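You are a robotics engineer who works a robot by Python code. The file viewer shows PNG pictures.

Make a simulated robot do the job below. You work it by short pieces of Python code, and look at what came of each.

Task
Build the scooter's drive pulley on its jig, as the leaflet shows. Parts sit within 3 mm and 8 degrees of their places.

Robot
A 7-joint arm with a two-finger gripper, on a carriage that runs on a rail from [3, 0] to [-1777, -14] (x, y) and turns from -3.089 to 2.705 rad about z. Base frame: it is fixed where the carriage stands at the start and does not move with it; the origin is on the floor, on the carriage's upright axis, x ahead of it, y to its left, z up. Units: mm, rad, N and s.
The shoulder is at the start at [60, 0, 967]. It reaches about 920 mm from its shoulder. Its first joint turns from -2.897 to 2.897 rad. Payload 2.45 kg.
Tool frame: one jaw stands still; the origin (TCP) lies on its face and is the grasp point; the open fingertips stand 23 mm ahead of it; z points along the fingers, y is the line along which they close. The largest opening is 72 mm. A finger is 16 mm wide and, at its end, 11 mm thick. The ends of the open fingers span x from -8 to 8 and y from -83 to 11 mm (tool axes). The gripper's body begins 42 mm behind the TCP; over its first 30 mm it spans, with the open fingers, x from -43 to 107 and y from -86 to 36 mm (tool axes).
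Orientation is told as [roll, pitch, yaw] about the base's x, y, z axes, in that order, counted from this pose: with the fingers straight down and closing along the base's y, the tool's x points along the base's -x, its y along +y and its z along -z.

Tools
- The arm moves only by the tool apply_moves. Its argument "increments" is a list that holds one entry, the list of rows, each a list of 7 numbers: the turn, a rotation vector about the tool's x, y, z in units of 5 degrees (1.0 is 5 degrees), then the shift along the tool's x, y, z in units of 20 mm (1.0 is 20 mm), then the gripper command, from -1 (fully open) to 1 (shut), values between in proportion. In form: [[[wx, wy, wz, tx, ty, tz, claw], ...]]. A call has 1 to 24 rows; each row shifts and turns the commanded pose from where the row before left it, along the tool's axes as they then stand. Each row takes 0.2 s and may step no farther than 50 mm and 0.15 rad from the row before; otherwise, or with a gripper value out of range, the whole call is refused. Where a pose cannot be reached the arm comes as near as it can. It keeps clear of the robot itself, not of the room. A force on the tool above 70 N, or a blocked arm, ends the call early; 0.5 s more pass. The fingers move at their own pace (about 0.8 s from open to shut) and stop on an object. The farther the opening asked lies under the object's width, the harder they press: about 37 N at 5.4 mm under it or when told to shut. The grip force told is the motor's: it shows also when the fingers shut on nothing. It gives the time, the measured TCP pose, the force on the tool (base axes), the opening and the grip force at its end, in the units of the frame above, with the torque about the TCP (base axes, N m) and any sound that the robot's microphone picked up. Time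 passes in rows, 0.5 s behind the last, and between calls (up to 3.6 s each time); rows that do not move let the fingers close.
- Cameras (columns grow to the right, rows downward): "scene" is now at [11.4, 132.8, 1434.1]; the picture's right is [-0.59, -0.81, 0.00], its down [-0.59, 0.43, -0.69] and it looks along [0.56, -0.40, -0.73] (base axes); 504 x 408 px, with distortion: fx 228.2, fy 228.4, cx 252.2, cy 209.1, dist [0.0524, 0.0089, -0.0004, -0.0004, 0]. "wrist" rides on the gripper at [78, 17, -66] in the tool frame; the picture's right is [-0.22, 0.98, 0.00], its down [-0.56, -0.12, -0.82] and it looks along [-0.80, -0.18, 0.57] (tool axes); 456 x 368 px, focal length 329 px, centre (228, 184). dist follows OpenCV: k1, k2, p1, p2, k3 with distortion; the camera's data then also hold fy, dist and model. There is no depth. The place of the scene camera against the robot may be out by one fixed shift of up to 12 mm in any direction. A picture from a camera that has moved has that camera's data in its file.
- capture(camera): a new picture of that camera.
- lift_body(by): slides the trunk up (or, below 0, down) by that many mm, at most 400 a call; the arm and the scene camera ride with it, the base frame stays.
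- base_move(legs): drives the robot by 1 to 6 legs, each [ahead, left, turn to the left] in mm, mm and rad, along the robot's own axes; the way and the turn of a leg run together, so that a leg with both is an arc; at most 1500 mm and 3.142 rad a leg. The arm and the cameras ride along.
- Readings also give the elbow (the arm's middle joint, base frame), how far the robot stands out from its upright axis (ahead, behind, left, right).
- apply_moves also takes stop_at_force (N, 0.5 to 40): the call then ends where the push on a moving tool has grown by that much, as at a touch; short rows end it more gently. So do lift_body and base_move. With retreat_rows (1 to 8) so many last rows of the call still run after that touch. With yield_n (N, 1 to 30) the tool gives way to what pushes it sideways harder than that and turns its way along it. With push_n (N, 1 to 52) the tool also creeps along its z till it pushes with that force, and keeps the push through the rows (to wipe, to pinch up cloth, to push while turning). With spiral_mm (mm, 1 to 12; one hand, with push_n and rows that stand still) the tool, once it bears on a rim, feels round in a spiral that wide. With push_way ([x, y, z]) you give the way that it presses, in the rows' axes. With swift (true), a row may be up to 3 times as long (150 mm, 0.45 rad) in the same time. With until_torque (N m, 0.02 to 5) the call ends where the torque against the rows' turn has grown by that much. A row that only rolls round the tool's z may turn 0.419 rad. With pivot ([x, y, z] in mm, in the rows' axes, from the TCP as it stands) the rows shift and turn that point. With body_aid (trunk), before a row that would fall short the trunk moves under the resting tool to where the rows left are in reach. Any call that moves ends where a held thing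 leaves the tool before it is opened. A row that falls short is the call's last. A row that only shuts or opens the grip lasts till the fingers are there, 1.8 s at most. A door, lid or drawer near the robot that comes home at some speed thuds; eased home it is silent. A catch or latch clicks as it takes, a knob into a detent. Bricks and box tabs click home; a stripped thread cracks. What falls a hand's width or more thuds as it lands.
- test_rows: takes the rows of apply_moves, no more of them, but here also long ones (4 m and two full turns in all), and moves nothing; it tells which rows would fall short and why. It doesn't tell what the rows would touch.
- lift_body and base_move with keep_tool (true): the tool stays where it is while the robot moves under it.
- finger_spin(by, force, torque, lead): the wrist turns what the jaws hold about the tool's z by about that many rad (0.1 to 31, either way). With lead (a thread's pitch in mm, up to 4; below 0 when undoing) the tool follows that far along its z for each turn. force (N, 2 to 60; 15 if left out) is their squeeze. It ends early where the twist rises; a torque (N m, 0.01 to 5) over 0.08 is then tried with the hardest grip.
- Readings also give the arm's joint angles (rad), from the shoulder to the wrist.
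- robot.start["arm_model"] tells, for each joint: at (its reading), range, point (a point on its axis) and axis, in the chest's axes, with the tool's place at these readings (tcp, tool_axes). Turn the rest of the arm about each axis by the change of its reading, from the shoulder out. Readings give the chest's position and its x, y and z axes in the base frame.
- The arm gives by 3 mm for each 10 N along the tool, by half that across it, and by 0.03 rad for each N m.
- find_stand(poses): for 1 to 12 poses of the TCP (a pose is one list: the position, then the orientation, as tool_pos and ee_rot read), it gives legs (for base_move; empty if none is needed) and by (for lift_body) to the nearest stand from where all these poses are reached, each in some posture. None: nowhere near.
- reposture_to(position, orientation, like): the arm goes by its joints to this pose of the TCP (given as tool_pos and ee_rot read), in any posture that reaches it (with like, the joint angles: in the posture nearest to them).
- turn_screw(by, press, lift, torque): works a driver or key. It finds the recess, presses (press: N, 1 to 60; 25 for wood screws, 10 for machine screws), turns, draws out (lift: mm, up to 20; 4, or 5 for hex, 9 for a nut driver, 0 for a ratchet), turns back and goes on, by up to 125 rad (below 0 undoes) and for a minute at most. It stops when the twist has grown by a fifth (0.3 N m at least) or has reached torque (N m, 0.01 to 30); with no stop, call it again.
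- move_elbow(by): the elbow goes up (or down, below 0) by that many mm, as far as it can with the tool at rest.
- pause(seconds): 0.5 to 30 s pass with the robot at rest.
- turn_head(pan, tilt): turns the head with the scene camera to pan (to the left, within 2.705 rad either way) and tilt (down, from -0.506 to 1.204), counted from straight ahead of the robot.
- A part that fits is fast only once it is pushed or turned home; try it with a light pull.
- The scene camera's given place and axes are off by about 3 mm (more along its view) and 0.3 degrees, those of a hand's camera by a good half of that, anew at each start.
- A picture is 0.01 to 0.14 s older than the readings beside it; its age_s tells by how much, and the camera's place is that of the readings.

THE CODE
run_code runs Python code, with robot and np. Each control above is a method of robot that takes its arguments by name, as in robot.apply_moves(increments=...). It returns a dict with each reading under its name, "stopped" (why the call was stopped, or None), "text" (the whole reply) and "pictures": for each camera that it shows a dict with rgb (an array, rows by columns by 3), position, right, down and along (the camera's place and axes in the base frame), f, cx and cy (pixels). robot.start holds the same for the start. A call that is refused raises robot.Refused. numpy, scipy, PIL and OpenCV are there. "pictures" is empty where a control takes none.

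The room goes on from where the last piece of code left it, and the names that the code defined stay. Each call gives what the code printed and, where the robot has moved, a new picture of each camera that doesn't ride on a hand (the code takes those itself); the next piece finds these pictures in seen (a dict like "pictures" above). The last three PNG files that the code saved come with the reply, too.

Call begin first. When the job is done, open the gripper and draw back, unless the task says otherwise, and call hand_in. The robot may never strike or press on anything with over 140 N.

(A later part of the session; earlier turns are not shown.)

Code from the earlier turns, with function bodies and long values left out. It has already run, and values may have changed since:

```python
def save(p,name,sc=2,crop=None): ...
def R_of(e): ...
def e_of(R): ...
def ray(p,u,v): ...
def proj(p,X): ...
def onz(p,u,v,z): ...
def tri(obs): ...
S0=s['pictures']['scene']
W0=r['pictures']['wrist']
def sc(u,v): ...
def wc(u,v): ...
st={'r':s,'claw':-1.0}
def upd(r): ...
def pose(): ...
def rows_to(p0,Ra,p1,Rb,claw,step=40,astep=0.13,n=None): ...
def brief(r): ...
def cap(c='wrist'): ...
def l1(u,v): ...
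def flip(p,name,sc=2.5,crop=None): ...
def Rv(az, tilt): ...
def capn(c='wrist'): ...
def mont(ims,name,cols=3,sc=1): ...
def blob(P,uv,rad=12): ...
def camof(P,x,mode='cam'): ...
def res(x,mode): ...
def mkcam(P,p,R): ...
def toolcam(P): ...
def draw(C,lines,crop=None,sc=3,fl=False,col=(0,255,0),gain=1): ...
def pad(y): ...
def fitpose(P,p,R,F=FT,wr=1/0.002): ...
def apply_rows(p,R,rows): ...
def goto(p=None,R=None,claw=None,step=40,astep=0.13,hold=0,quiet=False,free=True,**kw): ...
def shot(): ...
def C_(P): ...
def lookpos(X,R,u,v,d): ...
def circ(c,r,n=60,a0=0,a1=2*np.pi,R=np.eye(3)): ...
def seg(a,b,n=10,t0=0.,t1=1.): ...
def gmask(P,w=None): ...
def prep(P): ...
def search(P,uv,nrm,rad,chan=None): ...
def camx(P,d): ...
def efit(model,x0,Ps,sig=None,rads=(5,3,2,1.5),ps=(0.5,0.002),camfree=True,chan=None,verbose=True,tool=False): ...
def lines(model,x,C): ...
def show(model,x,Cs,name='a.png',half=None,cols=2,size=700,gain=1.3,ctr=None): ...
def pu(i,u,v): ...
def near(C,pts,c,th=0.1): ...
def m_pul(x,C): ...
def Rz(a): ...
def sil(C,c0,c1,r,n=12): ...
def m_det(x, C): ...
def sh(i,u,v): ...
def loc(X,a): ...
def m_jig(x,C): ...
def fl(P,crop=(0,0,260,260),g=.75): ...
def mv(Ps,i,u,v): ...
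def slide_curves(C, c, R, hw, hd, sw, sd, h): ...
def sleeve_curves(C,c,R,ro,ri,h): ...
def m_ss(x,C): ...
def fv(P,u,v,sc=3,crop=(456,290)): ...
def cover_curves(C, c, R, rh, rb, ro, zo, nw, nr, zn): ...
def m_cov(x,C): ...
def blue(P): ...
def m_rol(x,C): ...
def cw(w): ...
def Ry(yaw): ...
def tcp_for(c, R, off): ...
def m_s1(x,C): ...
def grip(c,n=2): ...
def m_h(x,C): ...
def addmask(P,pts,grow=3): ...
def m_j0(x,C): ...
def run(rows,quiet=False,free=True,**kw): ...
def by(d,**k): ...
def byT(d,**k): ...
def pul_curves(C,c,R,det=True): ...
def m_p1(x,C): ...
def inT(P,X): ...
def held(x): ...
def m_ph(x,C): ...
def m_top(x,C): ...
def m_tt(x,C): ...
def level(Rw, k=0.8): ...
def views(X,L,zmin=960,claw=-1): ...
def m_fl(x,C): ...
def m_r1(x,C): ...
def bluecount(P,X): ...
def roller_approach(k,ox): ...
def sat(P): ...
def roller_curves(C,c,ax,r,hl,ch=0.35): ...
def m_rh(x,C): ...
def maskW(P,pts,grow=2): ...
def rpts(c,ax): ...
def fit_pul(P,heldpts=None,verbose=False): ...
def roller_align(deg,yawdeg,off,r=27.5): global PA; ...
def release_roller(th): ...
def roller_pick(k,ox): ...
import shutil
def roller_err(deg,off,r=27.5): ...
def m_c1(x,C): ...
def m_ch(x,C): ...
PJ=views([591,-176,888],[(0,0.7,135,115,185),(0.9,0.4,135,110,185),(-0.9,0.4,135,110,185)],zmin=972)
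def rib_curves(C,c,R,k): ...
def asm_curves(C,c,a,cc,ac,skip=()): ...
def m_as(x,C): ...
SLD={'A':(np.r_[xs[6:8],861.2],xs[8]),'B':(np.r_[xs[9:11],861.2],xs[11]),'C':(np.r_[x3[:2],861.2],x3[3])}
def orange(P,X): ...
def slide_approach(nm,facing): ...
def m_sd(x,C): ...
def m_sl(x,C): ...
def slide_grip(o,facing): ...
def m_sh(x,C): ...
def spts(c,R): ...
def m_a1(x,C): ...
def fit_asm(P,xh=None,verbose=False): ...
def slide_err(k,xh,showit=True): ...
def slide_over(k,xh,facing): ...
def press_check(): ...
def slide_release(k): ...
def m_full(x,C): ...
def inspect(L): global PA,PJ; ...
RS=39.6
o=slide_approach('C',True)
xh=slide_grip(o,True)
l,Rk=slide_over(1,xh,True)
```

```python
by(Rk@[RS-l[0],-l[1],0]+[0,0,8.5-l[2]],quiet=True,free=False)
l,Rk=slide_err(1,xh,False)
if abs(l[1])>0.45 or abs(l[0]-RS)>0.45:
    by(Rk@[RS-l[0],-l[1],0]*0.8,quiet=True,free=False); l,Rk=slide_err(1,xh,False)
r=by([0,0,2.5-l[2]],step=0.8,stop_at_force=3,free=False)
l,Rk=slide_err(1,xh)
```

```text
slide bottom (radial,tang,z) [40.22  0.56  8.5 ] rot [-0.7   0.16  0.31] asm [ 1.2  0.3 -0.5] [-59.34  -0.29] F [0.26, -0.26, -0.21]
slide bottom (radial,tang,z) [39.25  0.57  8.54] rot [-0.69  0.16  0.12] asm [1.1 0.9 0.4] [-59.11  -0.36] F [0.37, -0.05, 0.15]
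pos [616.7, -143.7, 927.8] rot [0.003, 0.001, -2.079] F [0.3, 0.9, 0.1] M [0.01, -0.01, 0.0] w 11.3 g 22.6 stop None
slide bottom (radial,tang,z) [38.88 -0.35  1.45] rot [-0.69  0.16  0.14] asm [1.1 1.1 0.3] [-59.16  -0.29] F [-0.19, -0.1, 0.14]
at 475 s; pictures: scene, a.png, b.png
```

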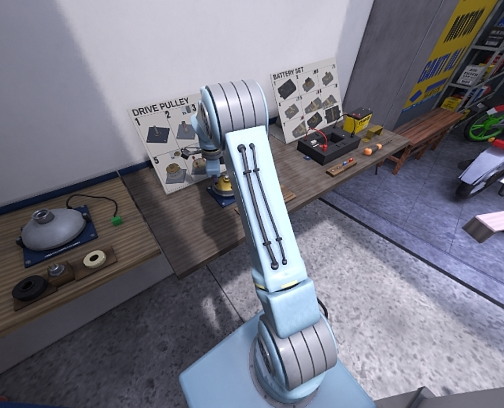

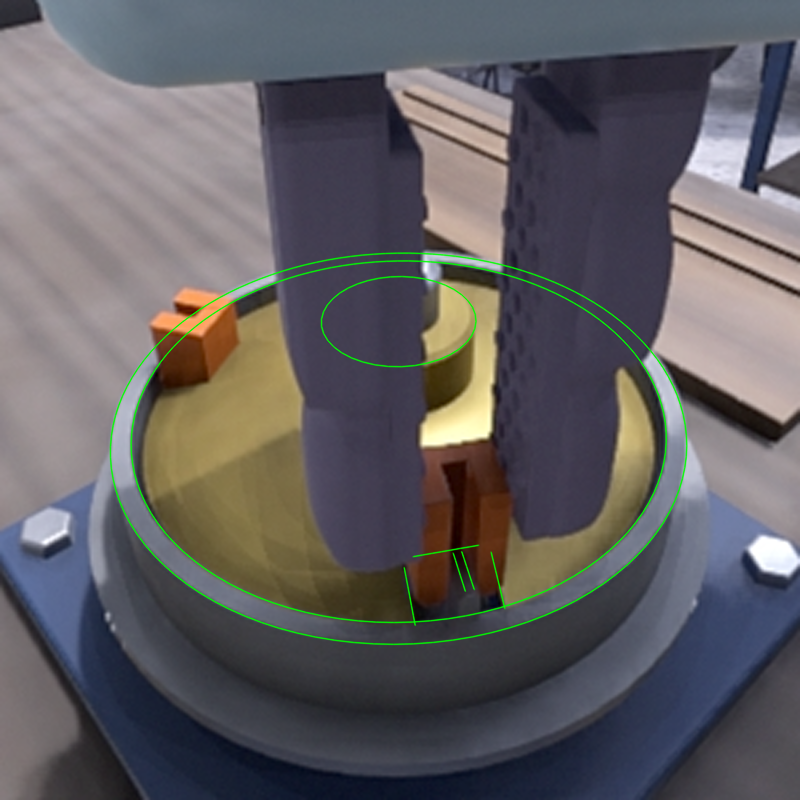

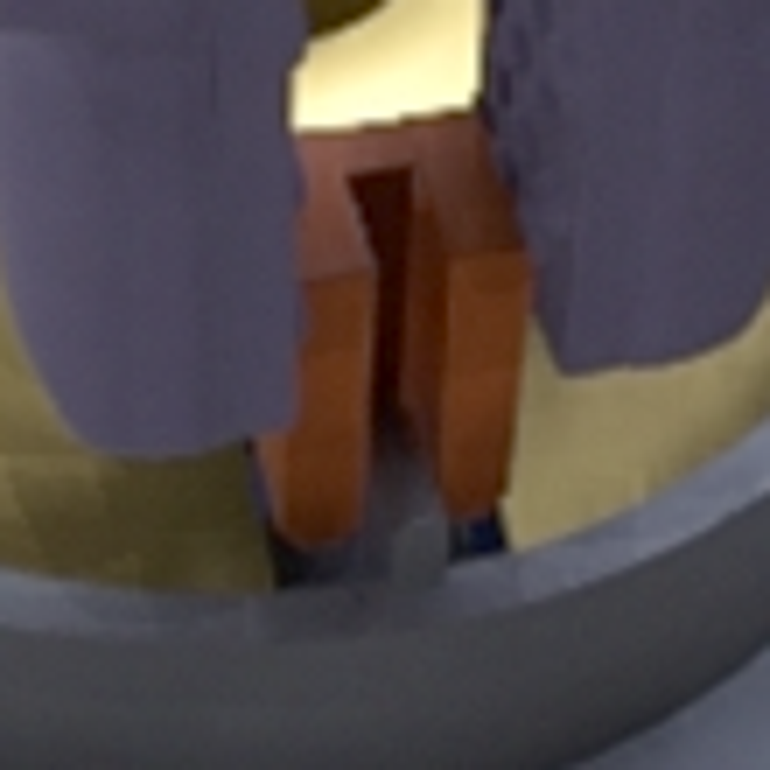

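```python
by(Rk@[0.65,0.1,0],quiet=True,free=False)
l,Rk=slide_err(1,xh,False)
r=by([0,0,-14],step=0.8,stop_at_force=5,free=False)
l,Rk=slide_err(1,xh)
```

```text
slide bottom (radial,tang,z) [39.89 -0.47  1.48] rot [-0.69  0.16  0.03] asm [0.9 0.8 0.2] [-59.06  -0.28] F [-0.45, 0.35, 0.04]
pos [617.2, -143.3, 918.2] rot [0.003, 0.001, -2.079] F [1.3, 0.4, 1.5] M [-0.02, 0.02, 0.02] w 11.3 g 22.1 stop stopped in row 18: the force on the tool changed by as much as was asked; the commanded pose now lies on the row's line, as far along as the tool got
slide bottom (radial,tang,z) [39.87  0.04 -8.86] rot [-0.69  0.19  0.14] asm [1.3 0.6 0.4] [-59.16  -0.29] F [0.05, -0.33, 0.68]
at 480 s; pictures: scene, a.png, b.png
```

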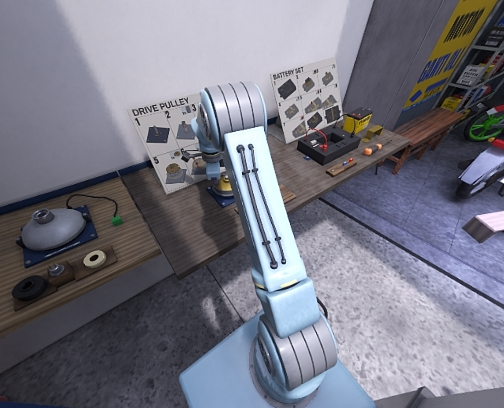

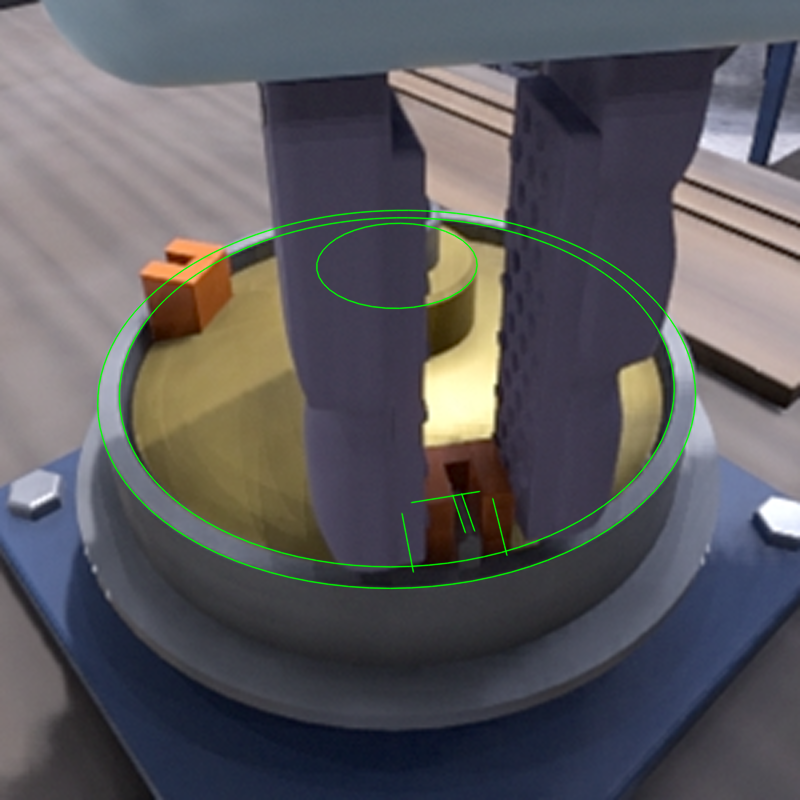

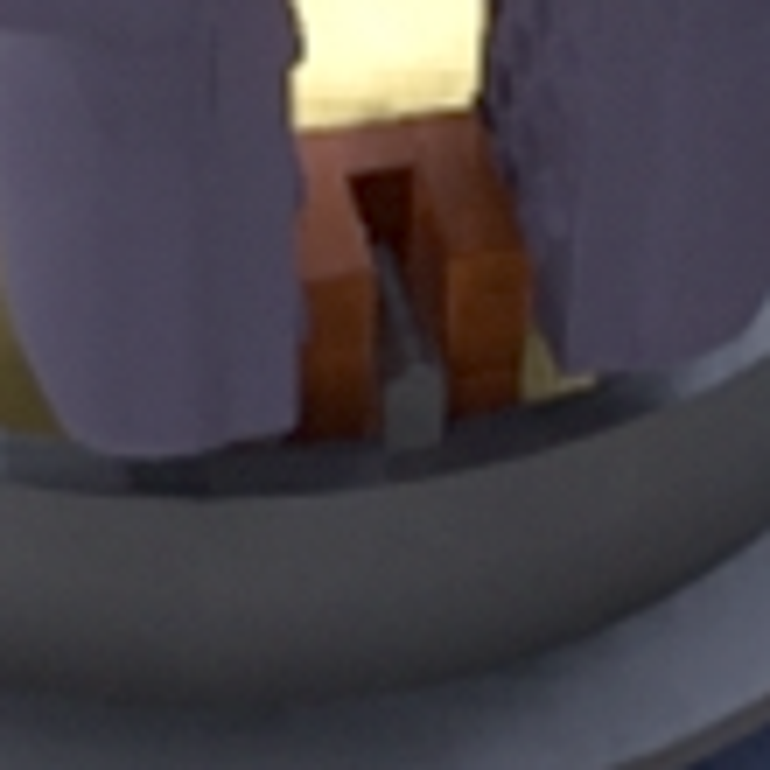

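```python
press_check(); slide_release(1)
goto([600,-150,990],Ry(-0.8),quiet=True)
xi=inspect([(-0.9,0.3,135,110,190),(0,0.75,135,115,185),(0.9,0.3,135,110,190),(0,-0.1,135,130,200)])
mont([fl(P,(15,0,255,240)) for P in PJ],'a.png',2,2.8)
```

```text
pos [617.2, -143.2, 917.9] rot [0.006, 0.003, -2.078] F [1.2, 1.6, 6.3] M [0.07, 0.03, 0.01] w 11.3 g 22.7 stop None
sank 0.3 mean F [0.91, 1.19, 6.41]
pos [617.4, -143.9, 917.6] rot [0.002, 0.003, -2.078] F [0.2, 0.8, 0.5] M [0.0, 0.02, -0.02] w 11.3 g 22.4 stop None
pos [617.4, -143.9, 917.6] rot [0.002, -0.001, -2.086] F [0.2, -0.2, 0.5] M [0.0, -0.02, 0.0] w 18.5 g 0.1 stop None
pulley [ 591.7 -175.2  890.3] angles [-59.37 -59.24] plate [-0.48 -0.06 18.22]
slides [[39.71  0.23 10.77  0.  ]
 [39.55 -0.51 10.98  0.  ]
 [38.96  0.15 10.89  0.  ]]
at 498 s; pictures: scene, i.png, a.png
```

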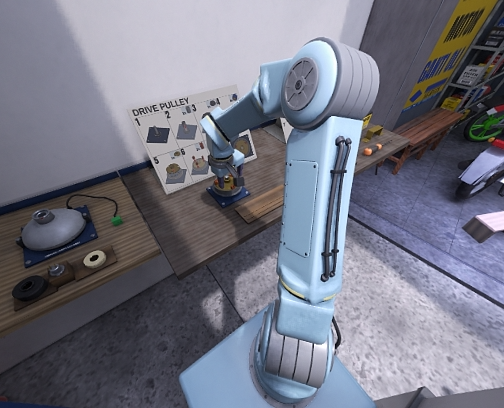

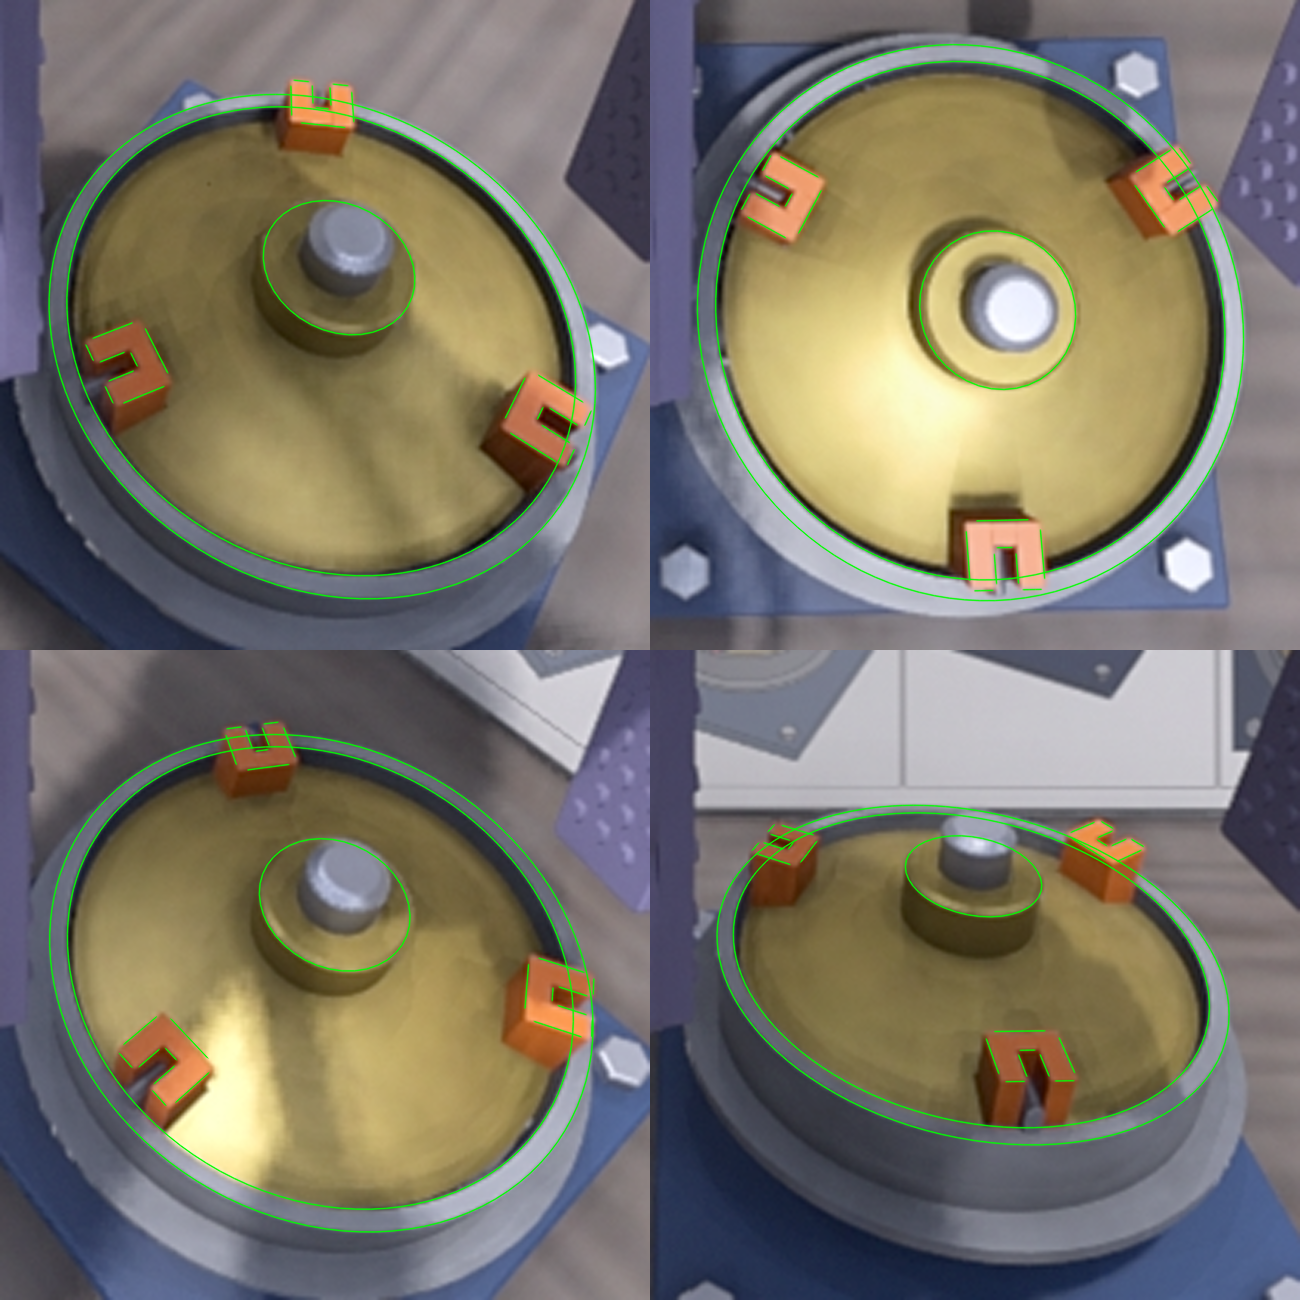

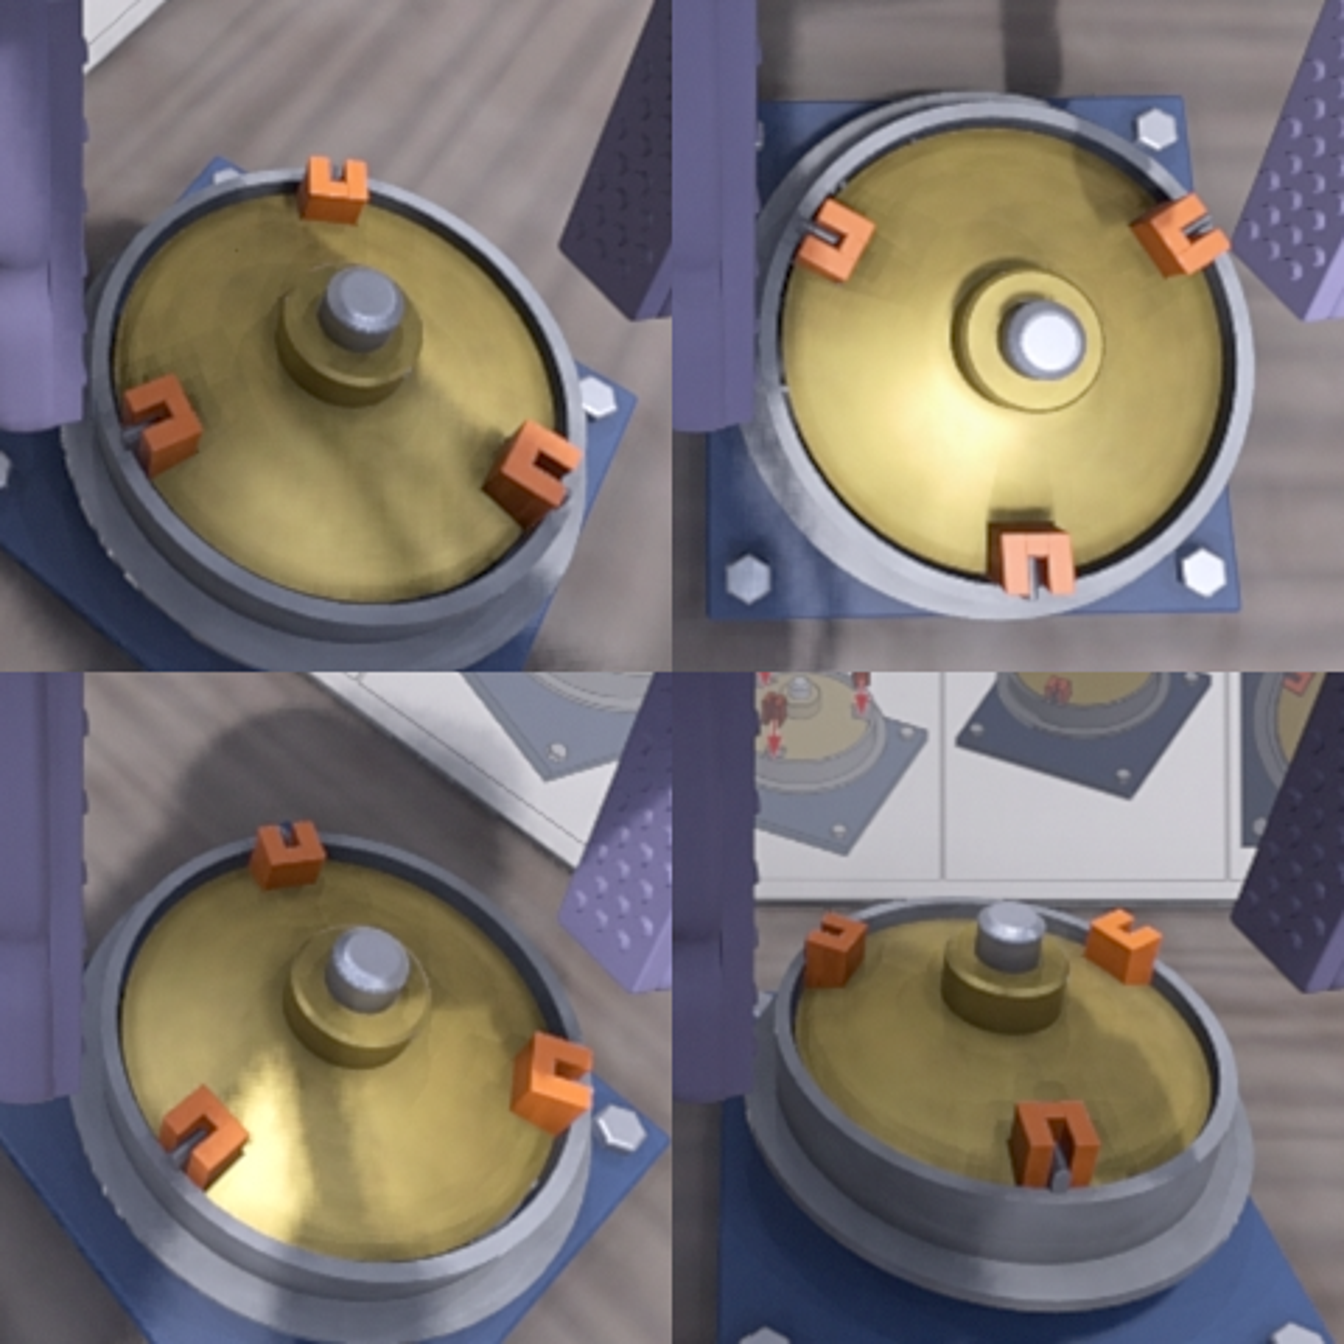

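```python
by([0,0,60],claw=-1,quiet=True); goto([345,-415,1124],Ry(0))
upd(robot.pause(seconds=2)); E=cap('scene'); W=cap()
mont([S0['rgb'][60:330,0:400],E['rgb'][60:330,0:400]],'a.png',1,2.6)
mont([W0['rgb'][::-1,::-1],W['rgb'][::-1,::-1]],'b.png',2,1.5)
```

```text
pos [344.6, -415.9, 1124.1] rot [0.006, 0.002, 0.002] F [-0.2, 0.3, -0.5] M [0.04, 0.01, 0.01] w 72.0 g 0.0 stop None
at 503 s; pictures: scene, a.png, b.png
```

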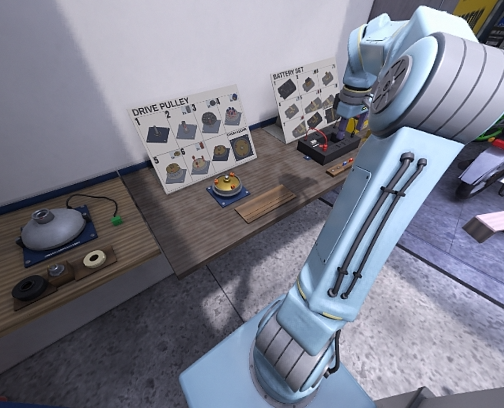

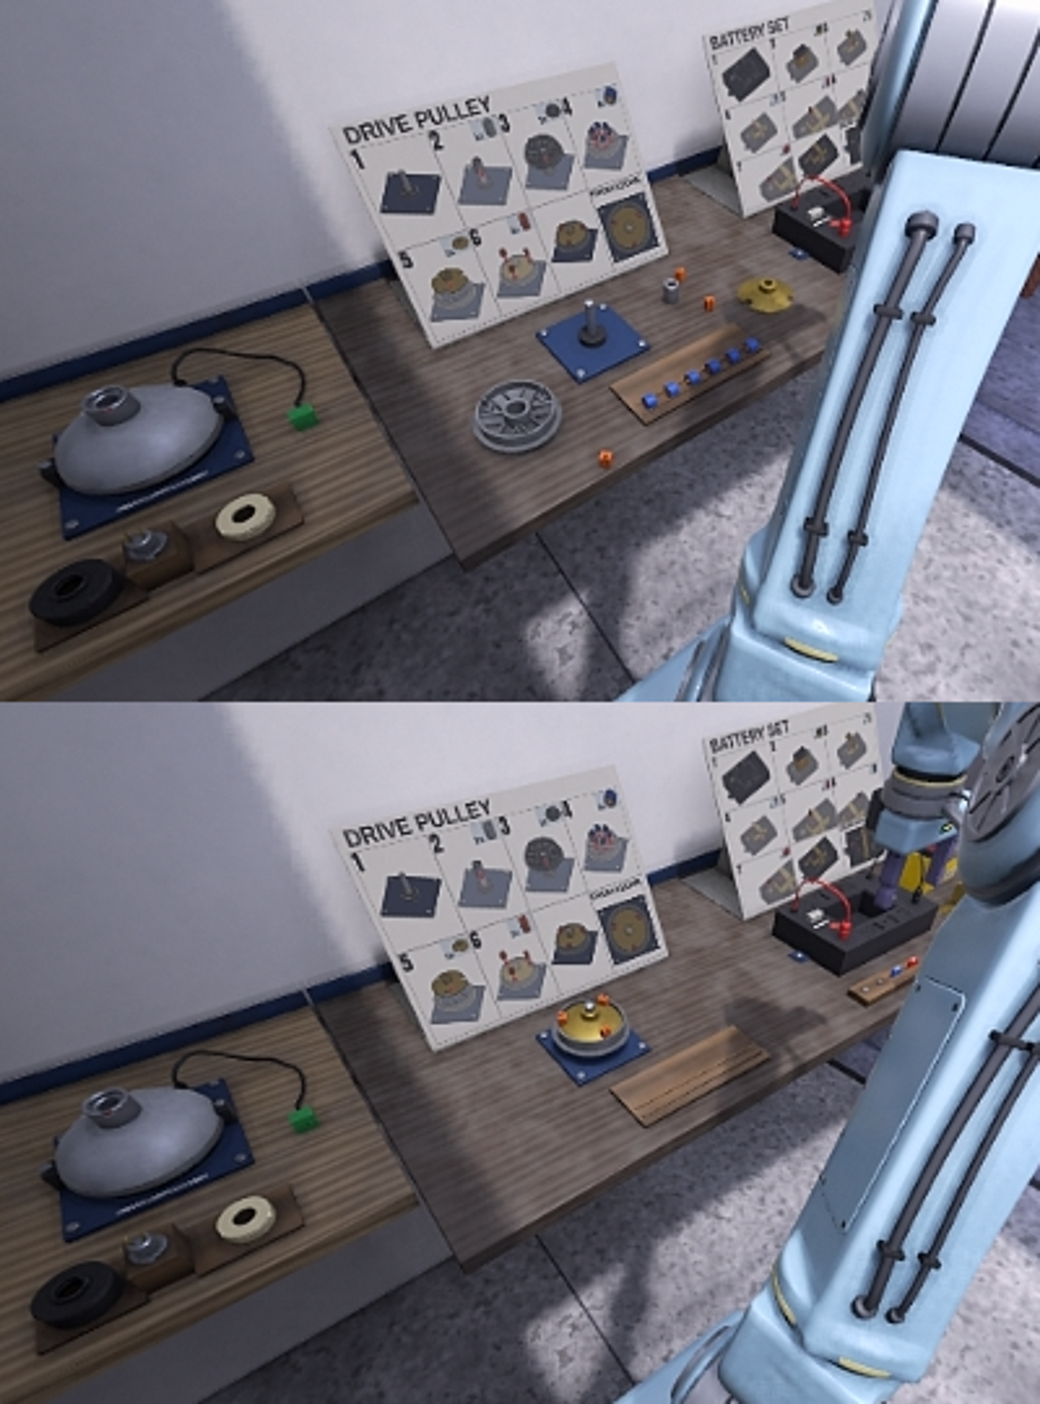

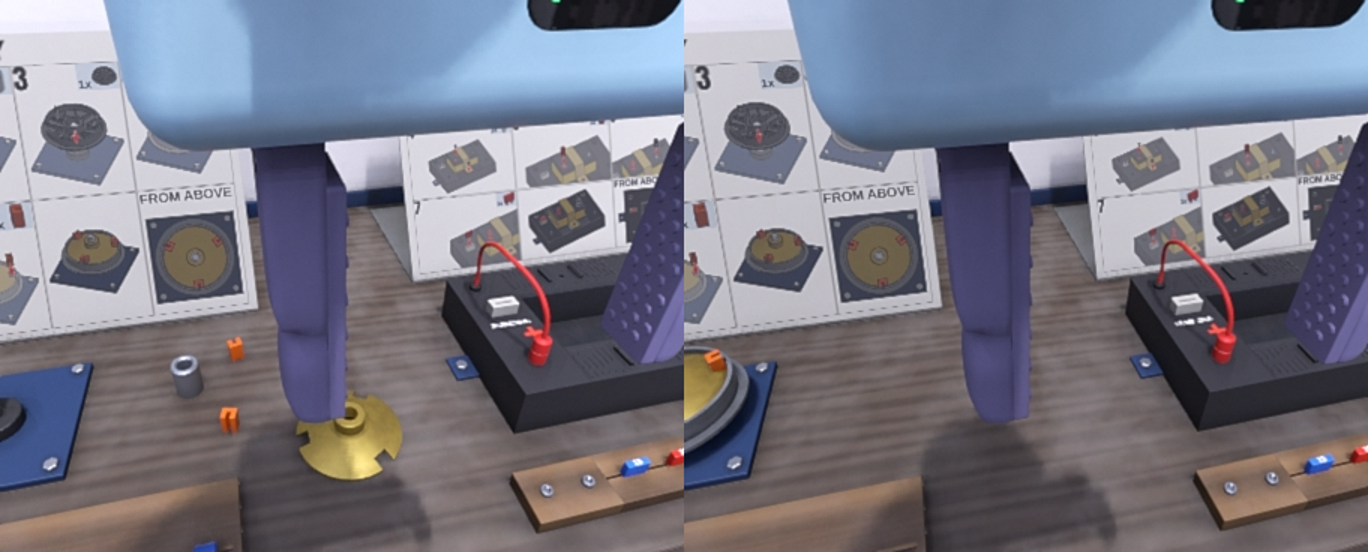

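Request:
hand_in()

```text
Handed in.
```

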